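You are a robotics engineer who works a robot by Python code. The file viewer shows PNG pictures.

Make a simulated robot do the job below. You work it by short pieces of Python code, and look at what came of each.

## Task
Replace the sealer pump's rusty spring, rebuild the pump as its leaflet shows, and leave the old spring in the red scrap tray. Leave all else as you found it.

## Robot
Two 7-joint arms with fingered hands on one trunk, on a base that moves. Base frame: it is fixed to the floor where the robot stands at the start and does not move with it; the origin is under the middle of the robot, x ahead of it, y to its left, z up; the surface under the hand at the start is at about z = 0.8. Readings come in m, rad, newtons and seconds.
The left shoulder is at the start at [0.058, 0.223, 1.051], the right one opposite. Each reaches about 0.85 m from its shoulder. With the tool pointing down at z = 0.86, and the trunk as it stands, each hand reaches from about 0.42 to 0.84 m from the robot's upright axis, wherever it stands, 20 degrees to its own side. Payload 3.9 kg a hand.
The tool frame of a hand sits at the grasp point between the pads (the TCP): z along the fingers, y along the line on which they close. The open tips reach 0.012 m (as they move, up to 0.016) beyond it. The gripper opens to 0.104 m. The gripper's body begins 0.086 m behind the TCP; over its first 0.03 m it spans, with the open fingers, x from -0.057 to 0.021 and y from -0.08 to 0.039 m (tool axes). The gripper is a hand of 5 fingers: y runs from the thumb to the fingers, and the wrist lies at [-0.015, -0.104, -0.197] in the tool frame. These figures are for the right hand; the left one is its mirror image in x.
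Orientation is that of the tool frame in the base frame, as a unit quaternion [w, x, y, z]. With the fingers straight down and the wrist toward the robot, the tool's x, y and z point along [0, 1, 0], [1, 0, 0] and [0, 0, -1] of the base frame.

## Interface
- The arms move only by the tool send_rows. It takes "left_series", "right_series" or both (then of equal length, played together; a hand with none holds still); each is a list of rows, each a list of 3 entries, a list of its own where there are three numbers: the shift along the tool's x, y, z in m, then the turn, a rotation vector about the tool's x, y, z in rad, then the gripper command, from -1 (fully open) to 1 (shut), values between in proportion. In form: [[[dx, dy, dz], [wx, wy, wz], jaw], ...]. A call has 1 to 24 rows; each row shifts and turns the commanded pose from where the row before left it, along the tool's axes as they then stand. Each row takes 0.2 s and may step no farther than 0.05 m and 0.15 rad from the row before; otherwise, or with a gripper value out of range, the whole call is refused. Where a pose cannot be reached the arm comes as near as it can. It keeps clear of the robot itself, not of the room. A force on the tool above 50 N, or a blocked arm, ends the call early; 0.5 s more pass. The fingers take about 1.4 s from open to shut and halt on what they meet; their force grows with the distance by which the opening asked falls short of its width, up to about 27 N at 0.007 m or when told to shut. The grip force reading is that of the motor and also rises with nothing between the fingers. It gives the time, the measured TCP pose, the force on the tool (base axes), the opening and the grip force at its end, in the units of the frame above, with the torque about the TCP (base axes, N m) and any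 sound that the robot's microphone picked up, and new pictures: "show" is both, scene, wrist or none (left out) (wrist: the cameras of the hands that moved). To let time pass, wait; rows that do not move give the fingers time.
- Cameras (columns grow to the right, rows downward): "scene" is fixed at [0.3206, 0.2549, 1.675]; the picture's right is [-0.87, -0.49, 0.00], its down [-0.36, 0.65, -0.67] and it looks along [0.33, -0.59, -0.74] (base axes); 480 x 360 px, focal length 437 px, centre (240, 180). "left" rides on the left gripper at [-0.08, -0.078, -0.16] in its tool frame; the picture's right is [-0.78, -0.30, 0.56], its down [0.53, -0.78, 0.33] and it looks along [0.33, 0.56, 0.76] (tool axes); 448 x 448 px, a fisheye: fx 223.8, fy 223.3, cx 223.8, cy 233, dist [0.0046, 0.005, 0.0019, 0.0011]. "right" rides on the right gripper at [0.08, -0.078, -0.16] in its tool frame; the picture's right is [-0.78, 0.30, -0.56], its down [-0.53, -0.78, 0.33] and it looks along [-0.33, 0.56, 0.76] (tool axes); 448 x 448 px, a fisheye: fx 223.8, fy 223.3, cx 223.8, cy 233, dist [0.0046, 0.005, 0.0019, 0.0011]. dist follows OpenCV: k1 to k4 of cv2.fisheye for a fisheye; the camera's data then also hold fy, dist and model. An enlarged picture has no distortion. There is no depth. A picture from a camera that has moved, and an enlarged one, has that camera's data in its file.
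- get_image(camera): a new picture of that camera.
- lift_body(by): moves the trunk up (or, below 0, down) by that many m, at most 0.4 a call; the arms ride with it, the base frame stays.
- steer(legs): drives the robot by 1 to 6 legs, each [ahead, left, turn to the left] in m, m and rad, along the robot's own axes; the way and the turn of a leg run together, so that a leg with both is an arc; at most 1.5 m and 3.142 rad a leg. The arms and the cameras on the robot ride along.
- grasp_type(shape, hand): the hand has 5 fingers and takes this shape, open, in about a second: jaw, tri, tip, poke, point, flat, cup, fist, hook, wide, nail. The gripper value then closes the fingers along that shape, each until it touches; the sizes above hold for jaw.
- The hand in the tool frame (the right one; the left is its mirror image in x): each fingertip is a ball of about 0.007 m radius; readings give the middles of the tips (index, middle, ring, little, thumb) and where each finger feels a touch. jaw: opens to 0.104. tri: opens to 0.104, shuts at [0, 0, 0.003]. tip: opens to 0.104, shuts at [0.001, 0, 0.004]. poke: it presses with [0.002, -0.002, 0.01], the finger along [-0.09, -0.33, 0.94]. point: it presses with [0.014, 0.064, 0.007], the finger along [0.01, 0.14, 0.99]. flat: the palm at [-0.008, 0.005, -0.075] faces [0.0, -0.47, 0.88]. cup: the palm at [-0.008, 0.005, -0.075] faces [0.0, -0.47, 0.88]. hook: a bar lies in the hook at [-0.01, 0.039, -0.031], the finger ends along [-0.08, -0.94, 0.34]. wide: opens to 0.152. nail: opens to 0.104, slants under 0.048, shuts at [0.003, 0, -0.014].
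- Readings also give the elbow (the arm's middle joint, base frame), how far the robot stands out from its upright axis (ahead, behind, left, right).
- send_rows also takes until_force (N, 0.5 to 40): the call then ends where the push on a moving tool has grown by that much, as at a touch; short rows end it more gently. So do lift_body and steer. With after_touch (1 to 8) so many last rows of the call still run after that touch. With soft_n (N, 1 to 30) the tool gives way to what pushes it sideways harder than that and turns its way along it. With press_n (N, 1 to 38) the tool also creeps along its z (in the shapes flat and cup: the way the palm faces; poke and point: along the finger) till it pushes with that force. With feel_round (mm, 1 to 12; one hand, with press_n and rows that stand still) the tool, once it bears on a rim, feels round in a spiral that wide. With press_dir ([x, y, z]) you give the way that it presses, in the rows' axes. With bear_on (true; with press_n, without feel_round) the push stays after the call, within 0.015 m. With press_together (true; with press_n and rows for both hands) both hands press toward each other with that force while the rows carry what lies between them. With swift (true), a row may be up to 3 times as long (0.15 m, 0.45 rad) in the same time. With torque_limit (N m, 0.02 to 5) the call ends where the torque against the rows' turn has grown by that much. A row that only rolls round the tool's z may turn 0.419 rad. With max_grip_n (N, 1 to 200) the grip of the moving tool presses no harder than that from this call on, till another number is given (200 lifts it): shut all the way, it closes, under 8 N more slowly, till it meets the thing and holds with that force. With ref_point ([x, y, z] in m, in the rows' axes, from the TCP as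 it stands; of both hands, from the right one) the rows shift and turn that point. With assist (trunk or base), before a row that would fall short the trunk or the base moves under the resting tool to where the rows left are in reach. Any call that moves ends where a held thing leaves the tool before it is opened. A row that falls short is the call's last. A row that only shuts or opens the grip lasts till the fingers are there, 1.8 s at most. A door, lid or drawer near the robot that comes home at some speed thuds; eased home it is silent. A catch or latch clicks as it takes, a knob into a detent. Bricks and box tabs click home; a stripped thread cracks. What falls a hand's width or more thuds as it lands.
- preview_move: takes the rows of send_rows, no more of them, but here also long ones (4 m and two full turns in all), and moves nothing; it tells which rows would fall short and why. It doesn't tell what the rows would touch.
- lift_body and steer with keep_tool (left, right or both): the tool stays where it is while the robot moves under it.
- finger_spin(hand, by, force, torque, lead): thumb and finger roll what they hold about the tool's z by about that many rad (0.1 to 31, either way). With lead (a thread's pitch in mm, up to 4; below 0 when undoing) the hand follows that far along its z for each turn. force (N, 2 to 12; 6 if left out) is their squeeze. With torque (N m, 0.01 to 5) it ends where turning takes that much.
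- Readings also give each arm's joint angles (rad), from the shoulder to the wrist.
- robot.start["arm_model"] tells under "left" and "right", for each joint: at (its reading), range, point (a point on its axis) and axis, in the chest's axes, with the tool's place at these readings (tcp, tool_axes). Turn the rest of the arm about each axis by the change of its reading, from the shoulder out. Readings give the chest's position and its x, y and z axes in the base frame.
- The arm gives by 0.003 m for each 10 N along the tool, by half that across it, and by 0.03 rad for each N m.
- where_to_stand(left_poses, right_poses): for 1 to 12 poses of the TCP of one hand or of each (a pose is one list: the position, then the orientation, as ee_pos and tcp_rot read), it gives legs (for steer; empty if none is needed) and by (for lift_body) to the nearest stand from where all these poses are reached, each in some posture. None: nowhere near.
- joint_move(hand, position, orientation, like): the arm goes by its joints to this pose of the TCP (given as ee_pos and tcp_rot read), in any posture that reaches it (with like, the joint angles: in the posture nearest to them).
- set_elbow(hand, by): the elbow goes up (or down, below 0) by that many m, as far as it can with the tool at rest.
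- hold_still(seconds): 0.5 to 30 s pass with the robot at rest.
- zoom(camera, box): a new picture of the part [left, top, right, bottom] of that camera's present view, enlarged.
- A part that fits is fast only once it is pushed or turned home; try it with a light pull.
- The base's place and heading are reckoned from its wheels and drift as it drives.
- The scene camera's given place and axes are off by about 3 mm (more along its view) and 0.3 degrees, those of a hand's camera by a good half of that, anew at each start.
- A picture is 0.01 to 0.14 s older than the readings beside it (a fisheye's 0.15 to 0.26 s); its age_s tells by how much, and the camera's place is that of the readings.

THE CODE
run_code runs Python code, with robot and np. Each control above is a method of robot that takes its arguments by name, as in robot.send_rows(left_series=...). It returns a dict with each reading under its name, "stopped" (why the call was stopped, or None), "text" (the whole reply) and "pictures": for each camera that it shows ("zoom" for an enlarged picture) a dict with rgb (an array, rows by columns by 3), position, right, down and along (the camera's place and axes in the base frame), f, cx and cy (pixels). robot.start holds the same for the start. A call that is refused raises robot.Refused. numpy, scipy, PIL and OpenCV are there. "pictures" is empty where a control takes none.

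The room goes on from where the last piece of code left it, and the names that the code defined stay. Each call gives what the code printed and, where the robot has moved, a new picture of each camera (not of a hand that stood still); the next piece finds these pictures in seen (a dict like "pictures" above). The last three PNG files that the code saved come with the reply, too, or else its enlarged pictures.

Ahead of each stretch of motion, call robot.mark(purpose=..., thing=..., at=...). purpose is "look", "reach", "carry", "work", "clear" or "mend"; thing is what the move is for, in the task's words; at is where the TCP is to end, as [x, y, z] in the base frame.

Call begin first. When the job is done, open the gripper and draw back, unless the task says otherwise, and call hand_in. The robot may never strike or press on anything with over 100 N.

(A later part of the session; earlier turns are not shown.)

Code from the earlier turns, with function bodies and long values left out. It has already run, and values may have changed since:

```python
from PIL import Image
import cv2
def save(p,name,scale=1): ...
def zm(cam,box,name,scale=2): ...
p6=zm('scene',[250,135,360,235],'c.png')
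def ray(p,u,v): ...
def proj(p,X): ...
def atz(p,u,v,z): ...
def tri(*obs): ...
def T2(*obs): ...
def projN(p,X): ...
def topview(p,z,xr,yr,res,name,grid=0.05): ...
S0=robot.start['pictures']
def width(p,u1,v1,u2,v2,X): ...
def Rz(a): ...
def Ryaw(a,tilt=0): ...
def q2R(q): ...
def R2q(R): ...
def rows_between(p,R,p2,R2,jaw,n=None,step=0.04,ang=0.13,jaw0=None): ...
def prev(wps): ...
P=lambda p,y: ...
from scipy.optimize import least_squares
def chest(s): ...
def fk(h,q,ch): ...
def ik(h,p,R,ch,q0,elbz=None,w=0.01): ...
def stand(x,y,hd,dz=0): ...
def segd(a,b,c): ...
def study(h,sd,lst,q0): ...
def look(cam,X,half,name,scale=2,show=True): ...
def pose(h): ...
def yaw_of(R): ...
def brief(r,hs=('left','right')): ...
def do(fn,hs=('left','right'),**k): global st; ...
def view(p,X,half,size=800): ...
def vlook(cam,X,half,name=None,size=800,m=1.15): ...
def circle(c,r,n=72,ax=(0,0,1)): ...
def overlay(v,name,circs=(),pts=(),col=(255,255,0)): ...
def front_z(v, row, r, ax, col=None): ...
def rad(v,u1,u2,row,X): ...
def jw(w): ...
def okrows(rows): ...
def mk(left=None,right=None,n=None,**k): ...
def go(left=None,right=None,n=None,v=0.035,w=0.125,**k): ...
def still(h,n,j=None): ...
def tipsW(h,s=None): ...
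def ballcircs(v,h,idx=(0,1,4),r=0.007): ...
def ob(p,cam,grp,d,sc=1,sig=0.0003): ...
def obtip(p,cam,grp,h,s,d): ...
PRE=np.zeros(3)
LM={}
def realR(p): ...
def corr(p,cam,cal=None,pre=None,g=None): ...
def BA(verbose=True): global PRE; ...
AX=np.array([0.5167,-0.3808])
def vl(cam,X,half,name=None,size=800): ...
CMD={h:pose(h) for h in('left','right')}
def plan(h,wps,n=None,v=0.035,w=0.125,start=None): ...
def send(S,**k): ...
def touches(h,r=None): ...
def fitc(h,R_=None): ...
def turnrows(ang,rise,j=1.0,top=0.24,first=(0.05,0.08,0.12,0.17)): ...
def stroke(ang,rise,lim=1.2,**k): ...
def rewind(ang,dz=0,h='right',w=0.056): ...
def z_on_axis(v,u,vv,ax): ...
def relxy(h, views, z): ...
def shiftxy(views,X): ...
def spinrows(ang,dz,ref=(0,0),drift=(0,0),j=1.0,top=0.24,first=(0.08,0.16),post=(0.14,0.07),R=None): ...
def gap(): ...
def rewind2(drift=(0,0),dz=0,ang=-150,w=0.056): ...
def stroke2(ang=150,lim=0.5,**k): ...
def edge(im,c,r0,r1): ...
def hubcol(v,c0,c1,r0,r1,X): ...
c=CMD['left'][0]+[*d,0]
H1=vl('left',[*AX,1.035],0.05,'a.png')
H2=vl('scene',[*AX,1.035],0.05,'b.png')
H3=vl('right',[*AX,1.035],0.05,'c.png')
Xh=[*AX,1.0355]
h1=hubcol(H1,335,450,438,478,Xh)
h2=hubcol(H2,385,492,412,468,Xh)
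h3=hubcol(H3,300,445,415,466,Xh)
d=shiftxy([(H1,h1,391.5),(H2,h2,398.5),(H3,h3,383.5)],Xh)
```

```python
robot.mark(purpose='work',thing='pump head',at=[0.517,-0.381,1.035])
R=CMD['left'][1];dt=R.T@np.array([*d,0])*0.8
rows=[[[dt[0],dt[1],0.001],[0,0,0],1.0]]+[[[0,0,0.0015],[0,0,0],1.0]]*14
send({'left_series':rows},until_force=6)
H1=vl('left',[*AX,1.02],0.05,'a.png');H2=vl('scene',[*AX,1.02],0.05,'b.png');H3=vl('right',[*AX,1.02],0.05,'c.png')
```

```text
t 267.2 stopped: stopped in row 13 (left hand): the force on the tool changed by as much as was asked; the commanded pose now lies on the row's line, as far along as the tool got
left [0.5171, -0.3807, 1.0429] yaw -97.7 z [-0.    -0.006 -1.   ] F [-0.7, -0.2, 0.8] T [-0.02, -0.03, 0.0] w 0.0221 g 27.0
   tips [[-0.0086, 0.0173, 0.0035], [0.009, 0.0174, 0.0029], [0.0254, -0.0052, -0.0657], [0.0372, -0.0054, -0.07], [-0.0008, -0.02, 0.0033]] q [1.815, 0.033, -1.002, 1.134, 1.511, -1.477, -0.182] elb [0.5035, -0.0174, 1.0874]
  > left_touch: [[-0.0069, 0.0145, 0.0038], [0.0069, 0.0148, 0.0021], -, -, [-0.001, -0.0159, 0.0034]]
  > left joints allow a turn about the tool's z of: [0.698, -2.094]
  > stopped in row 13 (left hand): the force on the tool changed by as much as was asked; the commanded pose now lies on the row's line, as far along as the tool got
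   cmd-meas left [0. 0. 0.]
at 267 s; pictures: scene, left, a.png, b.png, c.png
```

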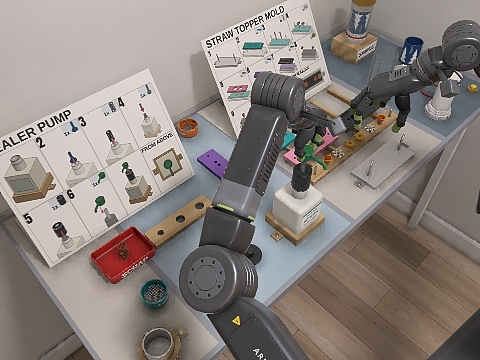

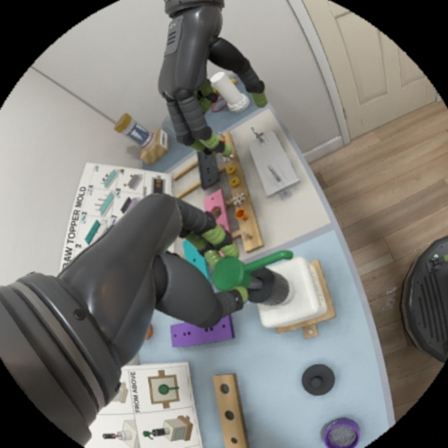

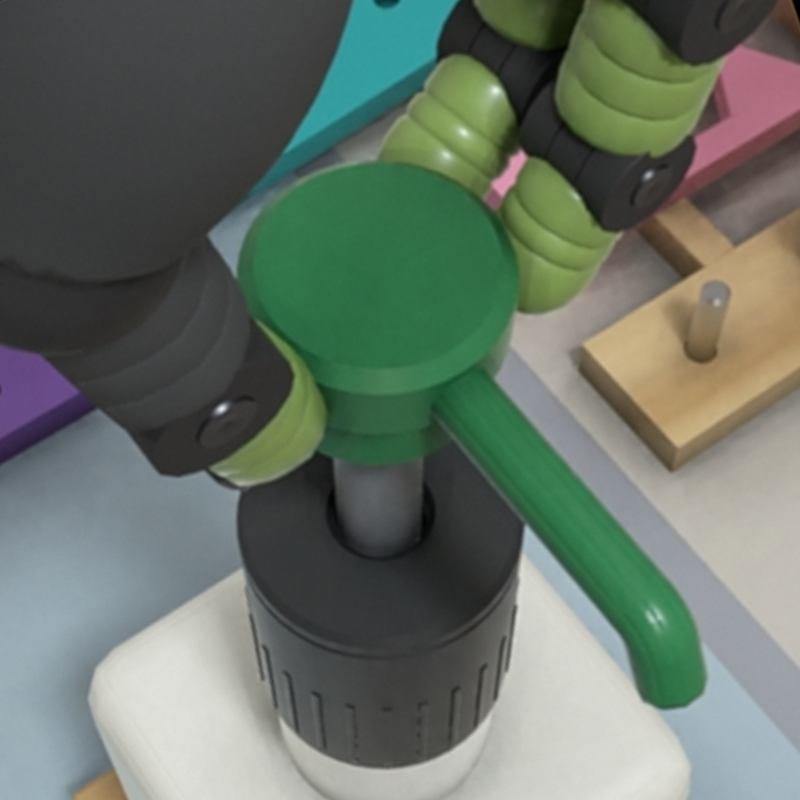

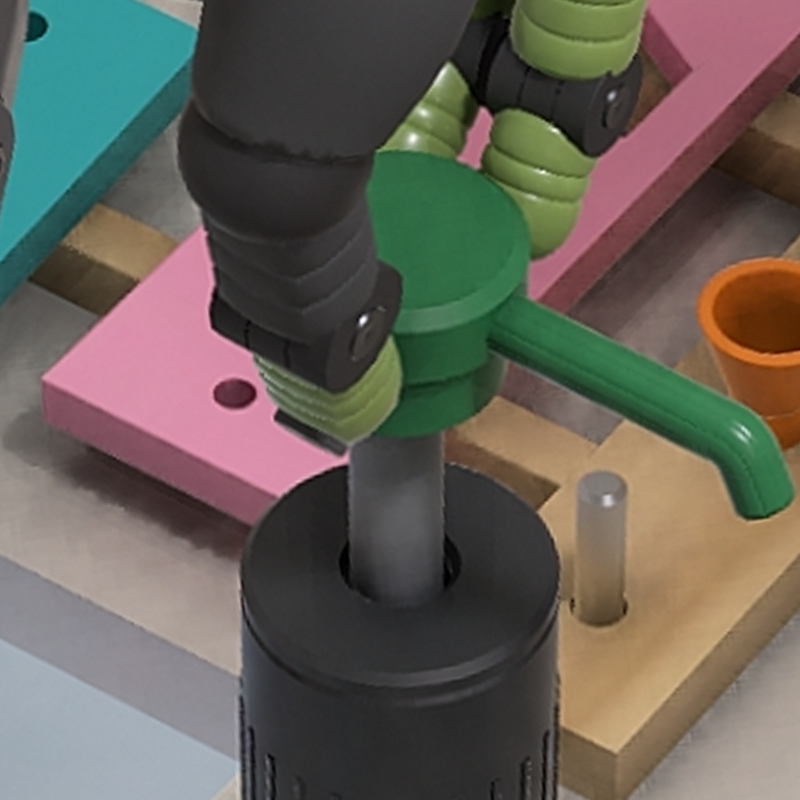

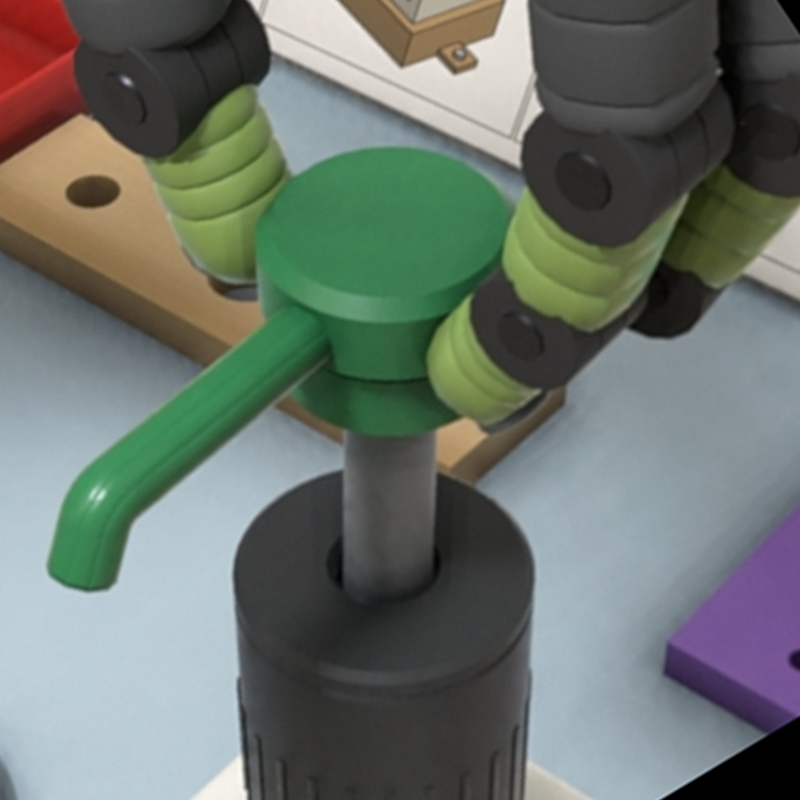

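```python
CMD['left']=(pose('left')[0],Ryaw(-97.5))
send({'left_series':[[[0,0,0.0012],[0,0,0],1.0]]*16},until_force=22)
H1=vl('left',[*AX,1.02],0.05,'a.png');H2=vl('scene',[*AX,1.02],0.05,'b.png');H3=vl('right',[*AX,1.02],0.05,'c.png')
```

```text
t 270.6 stopped: None
left [0.5171, -0.3822, 1.0374] yaw -97.6 z [ 0.003 -0.018 -1.   ] F [1.2, 1.5, 21.7] T [0.01, 0.0, 0.05] w 0.0213 g 27.2
   tips [[-0.0105, 0.0166, 0.0042], [0.009, 0.0174, 0.0029], [0.0254, -0.0052, -0.0657], [0.0372, -0.0054, -0.07], [0.0002, -0.0202, 0.0019]] q [1.792, 0.037, -1.004, 1.15, 1.497, -1.457, -0.183] elb [0.5073, -0.0166, 1.0803]
  > left_touch: [[-0.0079, 0.0142, 0.0037], [0.0073, 0.0156, 0.0027], -, -, [0.0001, -0.0144, 0.0032]]
  > left joints allow a turn about the tool's z of: [0.698, -2.094]
  > heard: snap
   cmd-meas left [  0.    1.5 -13.7]
at 271 s; pictures: scene, left, a.png, b.png, c.png
```

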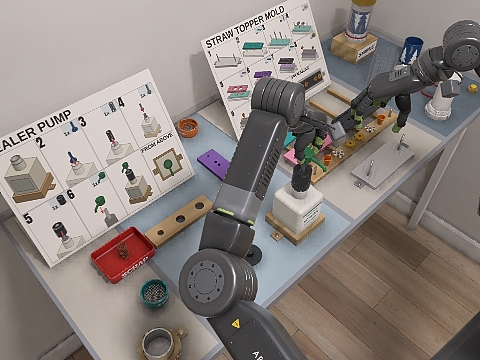

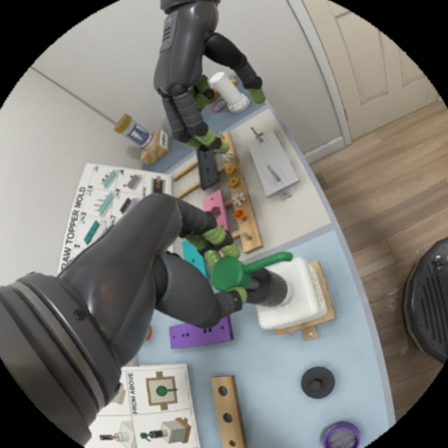

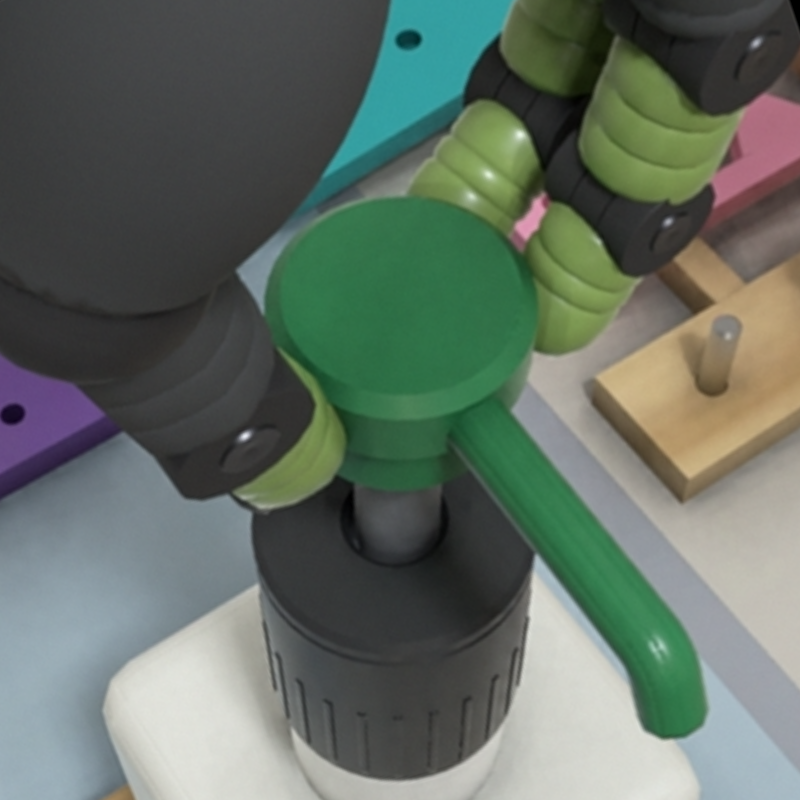

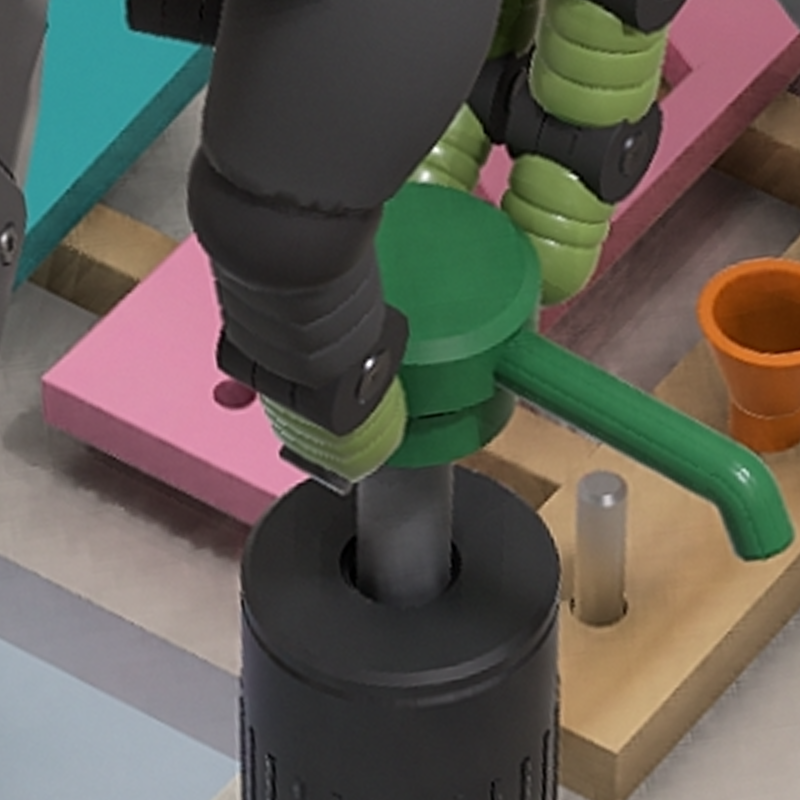

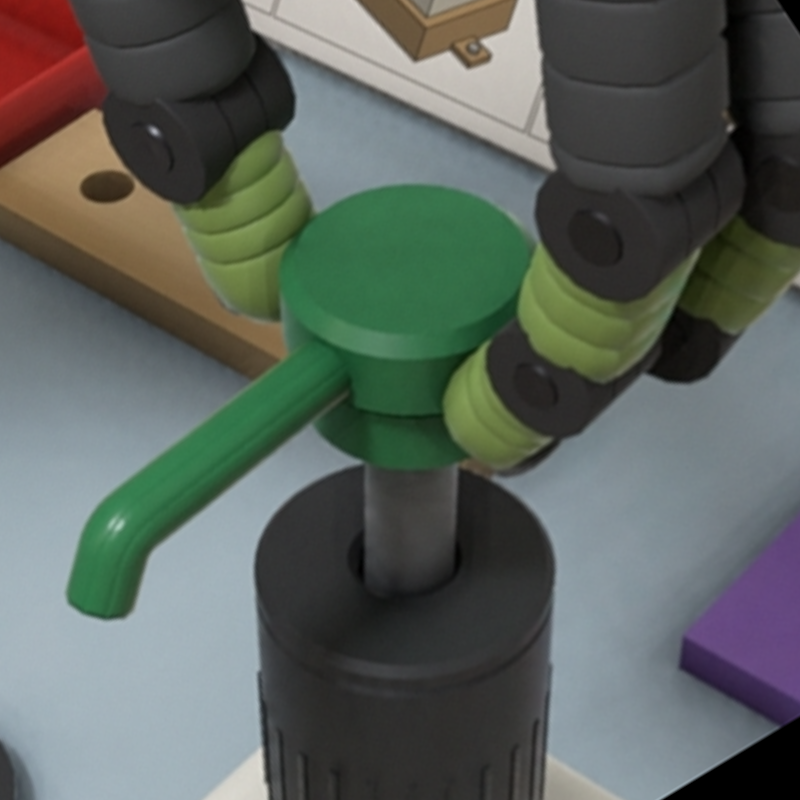

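```python
send({'left_series':[[[0,0,-0.003],[0,0,0],1.0]]*4+[[[0,0,-0.001],[0,0,0],1.0]]*3+[[[0,0,0],[0,0,0],1.0]]*3})
H2=vl('scene',[*AX,1.02],0.05,'b.png')
```

```text
t 272.7 stopped: None
left [0.5171, -0.3811, 1.0395] yaw -97.6 z [-0.    -0.006 -1.   ] F [-1.4, -0.5, -1.0] T [0.02, 0.05, -0.03] w 0.021 g 27.2
   tips [[-0.0089, 0.0181, 0.0039], [0.0091, 0.0195, 0.0026], [0.0254, -0.0052, -0.0657], [0.0372, -0.0054, -0.07], [0.001, -0.0197, 0.0014]] q [1.803, 0.031, -0.998, 1.138, 1.503, -1.475, -0.185] elb [0.5024, -0.0149, 1.085]
  > left_mean force: [-0.82, 0.48, -1.56]
  > left_touch: [[-0.0072, 0.0141, 0.0036], [0.0077, 0.0156, 0.0036], -, -, [0.0011, -0.0158, 0.0028]]
  > right_mean force: [0.1, 0.25, -0.01]
  > left joints allow a turn about the tool's z of: [0.698, -2.094]
   cmd-meas left [ 0.   0.4 -0.8]
at 273 s; pictures: scene, b.png
```

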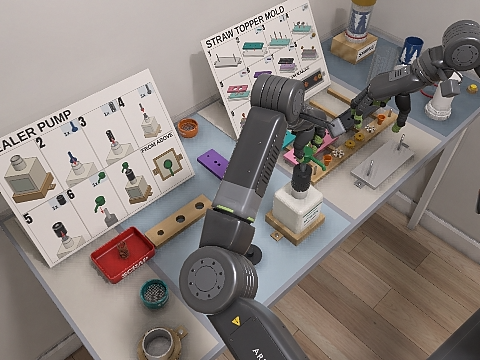

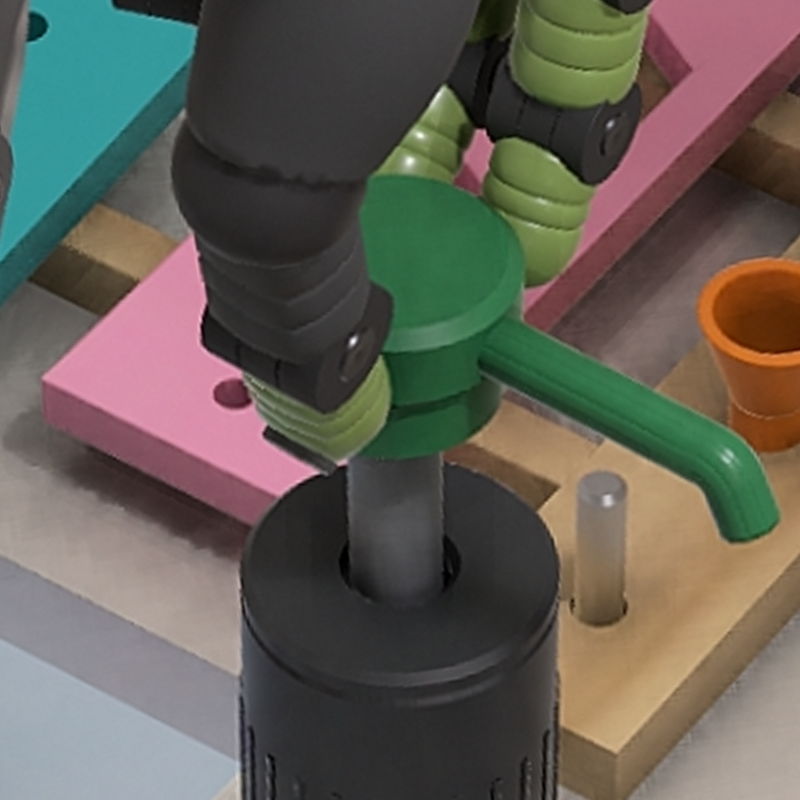

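```python
r=send({'left_series':[[[0,0,-0.0012],[0,0,0],1.0]]+[[[0,0,0],[0,0,0],1.0]]*3})
if r['left_mean force'][2]<-2 and 'pop' not in r['text']:
    robot.mark(purpose='clear',thing='pump head',at=[0.56,-0.12,1.08])
    send(still('left',1,jw(0.06)))
    c=CMD['left'][0]
    go(left=[(c+[0,0,0.04],None,jw(0.07)),([0.54,-0.26,1.09],Ryaw(-85),jw(0.09)),([0.58,-0.12,1.07],Ryaw(-70),-1.0)],right=[([0.40,-0.53,1.065],None,-1.0)])
p6c=robot.zoom(camera='scene',box=[250,135,360,235])['pictures']['zoom']
Image.fromarray(np.hstack([np.asarray(p6['rgb']).astype(np.uint8)[20:300,140:340],np.asarray(p6c['rgb']).astype(np.uint8)[20:300,140:340]])).resize((1200,840),Image.BICUBIC).save('a.png')
G3=vl('right',[*AX,0.96],0.11,'b.png');T1=vl('scene',[0.82,-0.098,0.81],0.09,'c.png')
```

```text
t 273.6 stopped: None
left [0.5171, -0.3815, 1.0398] yaw -97.6 z [-0.    -0.006 -1.   ] F [-1.6, 1.4, -4.5] T [0.02, 0.02, -0.02] w 0.021 g 27.2
   tips [[-0.0089, 0.0181, 0.0039], [0.0091, 0.0195, 0.0026], [0.0254, -0.0052, -0.0657], [0.0372, -0.0054, -0.07], [0.0006, -0.0203, 0.0033]] q [1.805, 0.03, -0.998, 1.134, 1.503, -1.477, -0.185] elb [0.5008, -0.0191, 1.0833]
  > left_mean force: [-1.22, 1.18, -4.58]
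  > left_touch: [[-0.0074, 0.0142, 0.0038], [0.0079, 0.0153, 0.0028], -, -, [0.0007, -0.0152, 0.003]]
  > right_mean force: [-0.14, -0.07, -0.31]
  > left joints allow a turn about the tool's z of: [0.698, -2.094]
   cmd-meas left [0.  0.8 0.1]
t 276.4 stopped: None
left [0.5168, -0.3814, 1.0396] yaw -97.6 z [-0.    -0.006 -1.   ] F [-0.1, -0.2, -0.1] T [-0.05, -0.01, 0.01] w 0.0593 g 0.1
   tips [[-0.0096, 0.0371, 0.0032], [0.0093, 0.0365, 0.004], [0.0255, -0.007, -0.0549], [0.0359, -0.008, -0.062], [0.0001, -0.0386, 0.0025]] q [1.803, 0.031, -0.998, 1.14, 1.501, -1.475, -0.183] elb [0.5016, -0.0179, 1.0821]
  > left_mean force: [-0.09, 0.06, -0.29]
  > right_mean force: [0.0, -0.1, -0.04]
  > left joints allow a turn about the tool's z of: [0.698, -2.094]
   cmd-meas left [0.3 0.7 0.3]
t 278.9 stopped: None
left [0.5786, -0.1205, 1.0681] yaw -69.9 z [-0.005 -0.005 -1.   ] F [-0.2, -0.8, -0.1] T [-0.03, 0.0, 0.02] w 0.0982 g 0.1
   tips [[-0.009, 0.0568, 0.0031], [0.009, 0.0592, 0.0041], [0.0255, -0.007, -0.0549], [0.0359, -0.008, -0.062], [0.0006, -0.0586, 0.0016]] q [1.738, 0.731, -0.829, 1.766, 1.567, -1.665, 0.23] elb [0.5279, 0.2068, 1.0633]
right [0.3982, -0.5285, 1.0633] yaw 14.3 z [ 0.006 -0.002 -1.   ] F [-0.5, -0.3, 0.6] T [0.0, 0.01, 0.01] w 0.0971 g 0.0
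   tips [[0.0091, 0.0596, 0.0031], [-0.0084, 0.0586, 0.0047], [-0.0248, -0.0067, -0.0557], [-0.0363, -0.0096, -0.0612], [-0.0003, -0.059, 0.0028]] q [2.304, 1.148, -1.616, 1.707, 1.909, -1.347, -0.047] elb [0.0257, -0.6036, 1.1308]
  > left joints allow a turn about the tool's z of: [1.745, -2.967]
  > right joints allow a turn about the tool's z of: [2.967, -1.396]
   cmd-meas left [1.4 0.5 1.9]
   cmd-meas right [ 1.8 -1.5  1.7]
at 282 s; pictures: scene, right, left, a.png, b.png, c.png
```

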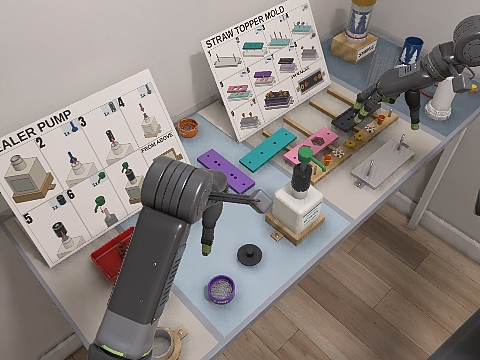

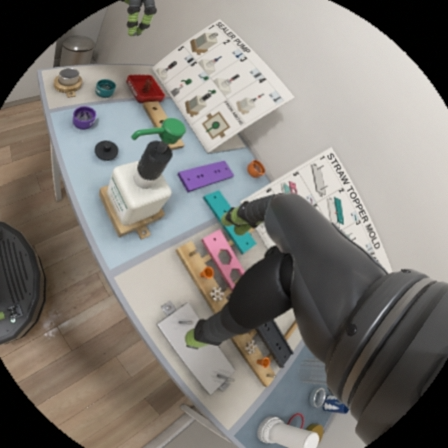

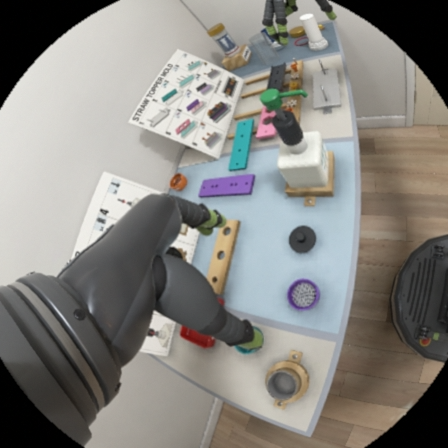

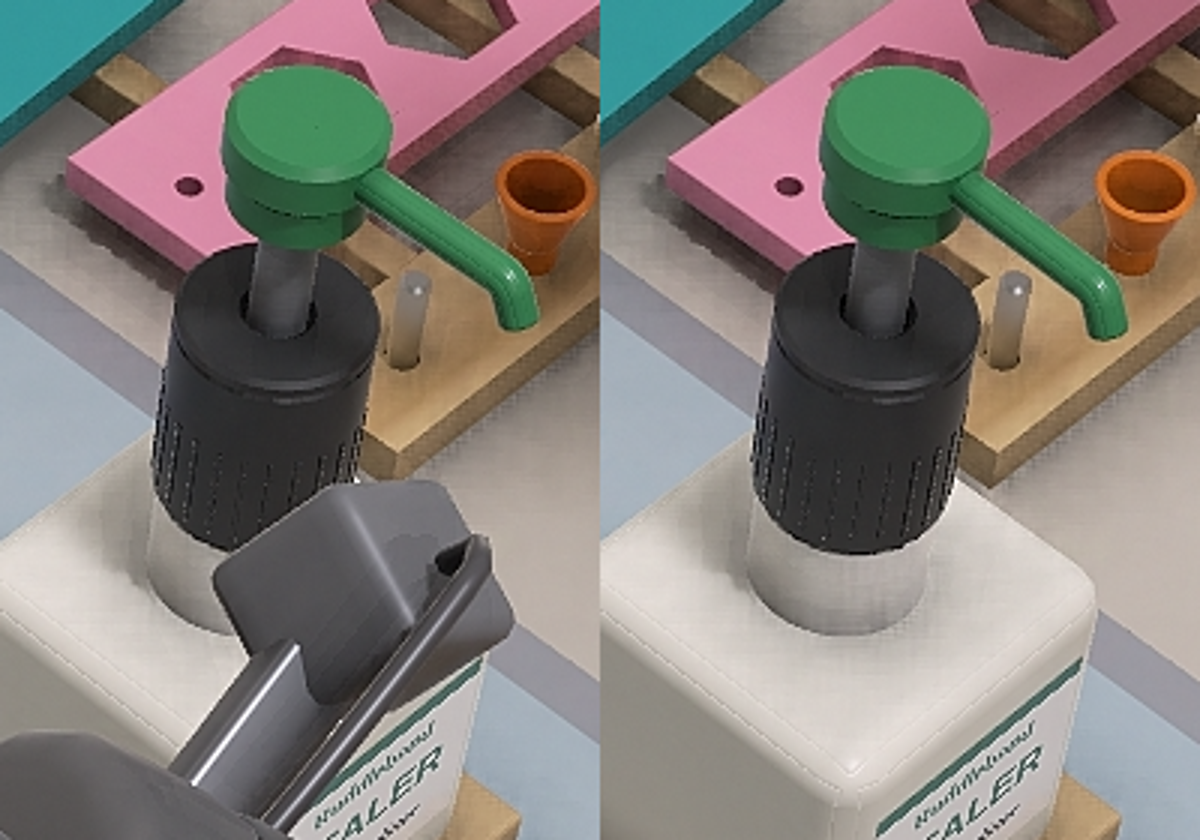

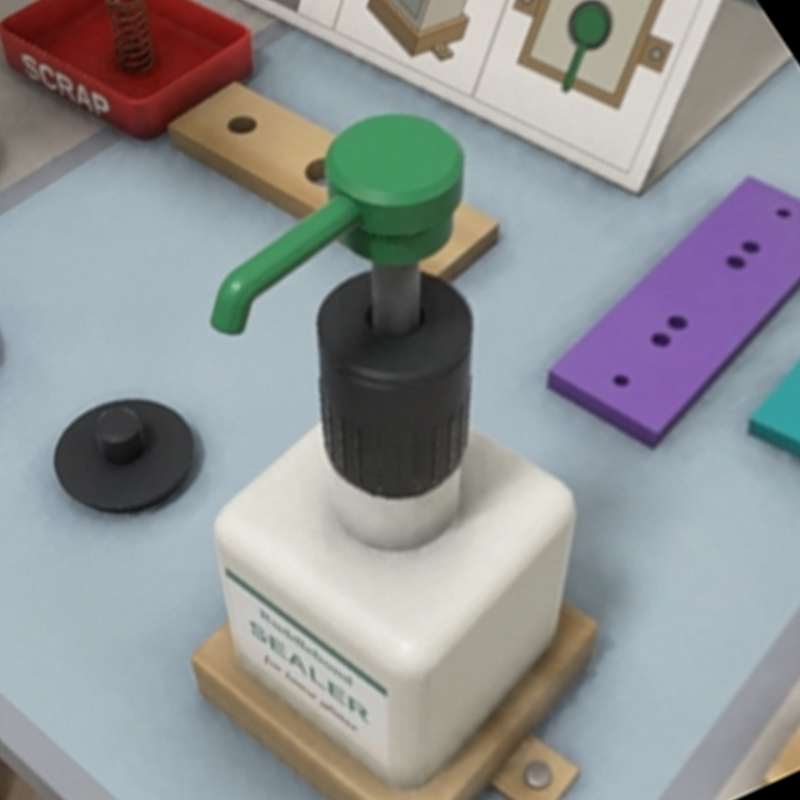

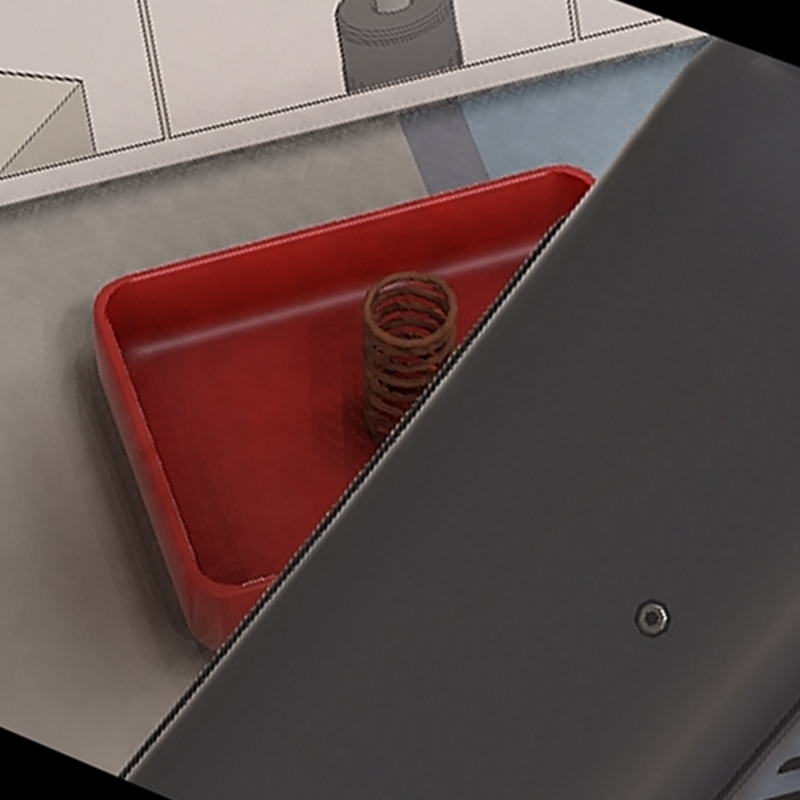

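```python
pc=corr(p6c,'scene',pre=PRE);po=corr(p6,'scene',pre=PRE)
for nm,p,top,tip in (('start',po,(140+308/3,20+121/3),(140+518/3,20+324/3)),('now',pc,(140+306/3,20+121/3),(140+508/3,20+334/3))):
    a=atz(p,*top,1.0439);b=atz(p,*tip,1.0285);print(nm,np.degrees(np.arctan2(*(b-a)[[1,0]])))
print('label side faces',np.degrees(np.arctan2(*(LM['screwL']-LM['screw'])[[1,0]]))+90)
now=robot.get_image(camera='scene')['pictures']['scene']
Image.fromarray(np.hstack([np.asarray(S0['scene']['rgb']).astype(np.uint8),np.asarray(now['rgb']).astype(np.uint8)])).resize((1728,648),Image.LANCZOS).save('a.png')
L=robot.get_image(camera='left')['pictures']['left'];topview(corr(L,'left'),0.8,(0.3,1.05),(-0.6,0.25),0.001,'b.png')
```

```text
start 163.40056271253823
now 160.1231614370982
label side faces 162.1704188071954
at 285 s; pictures: a.png, b.png
```

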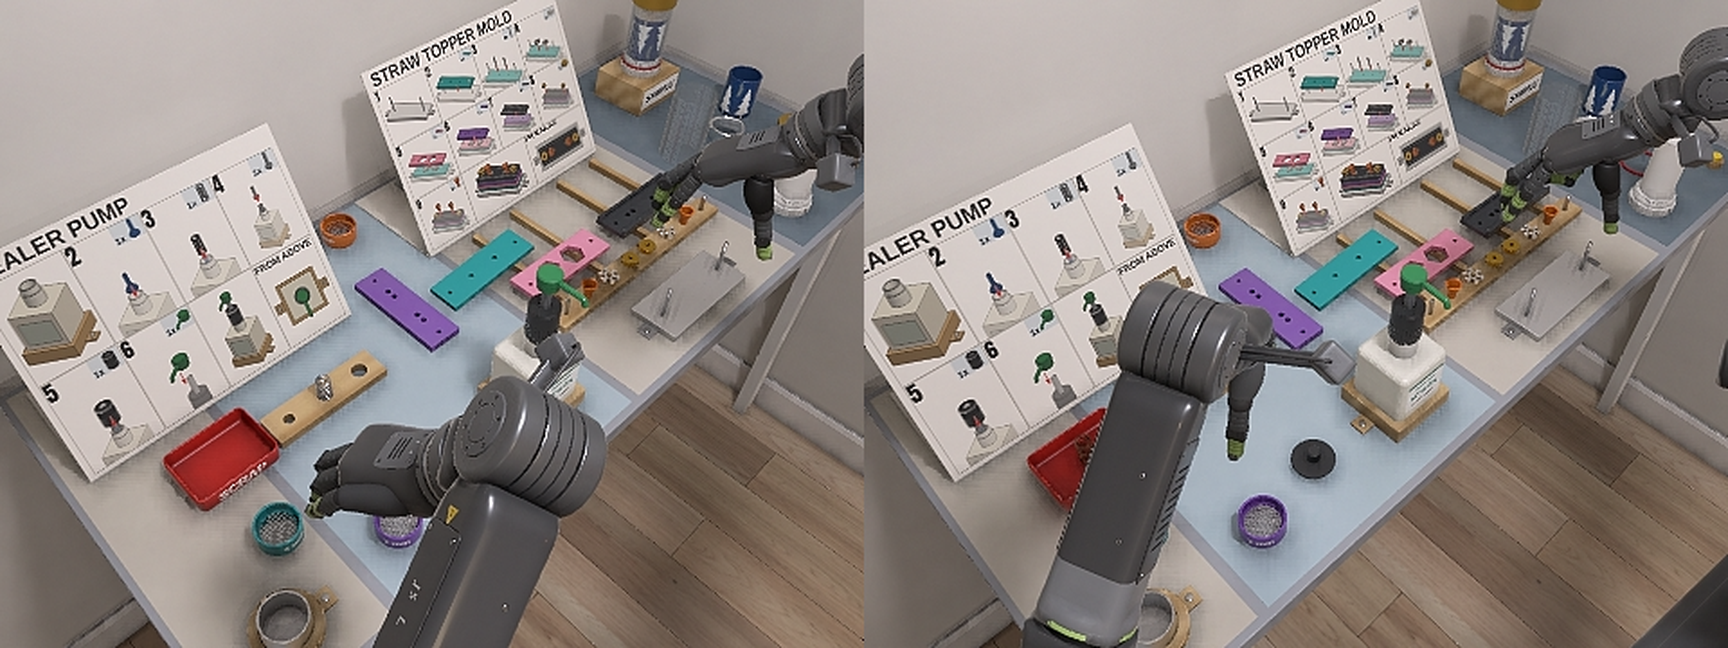

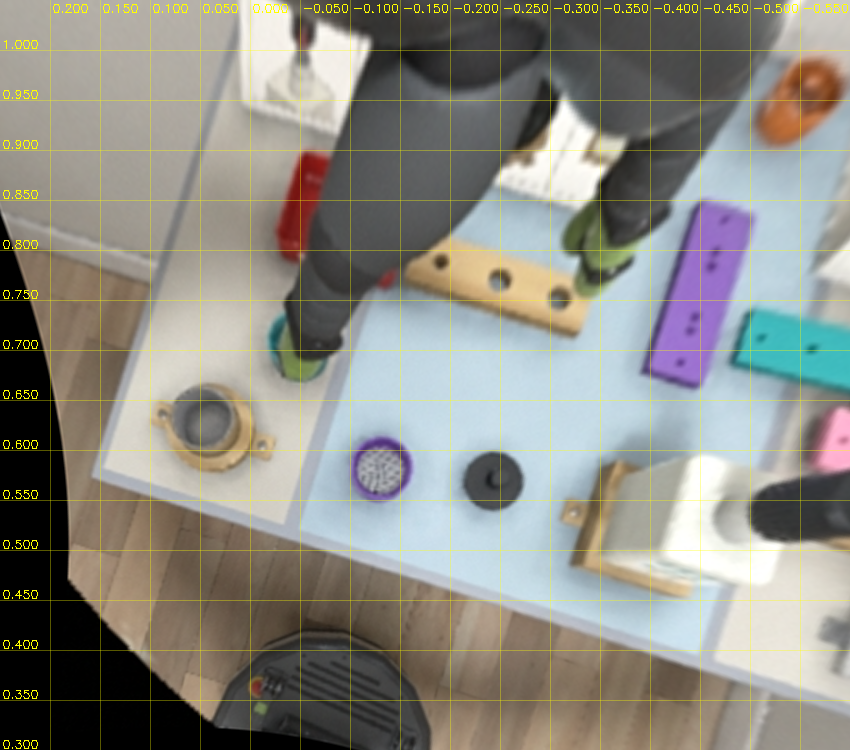

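Request:
hand_in()

```text
Handed in.
```

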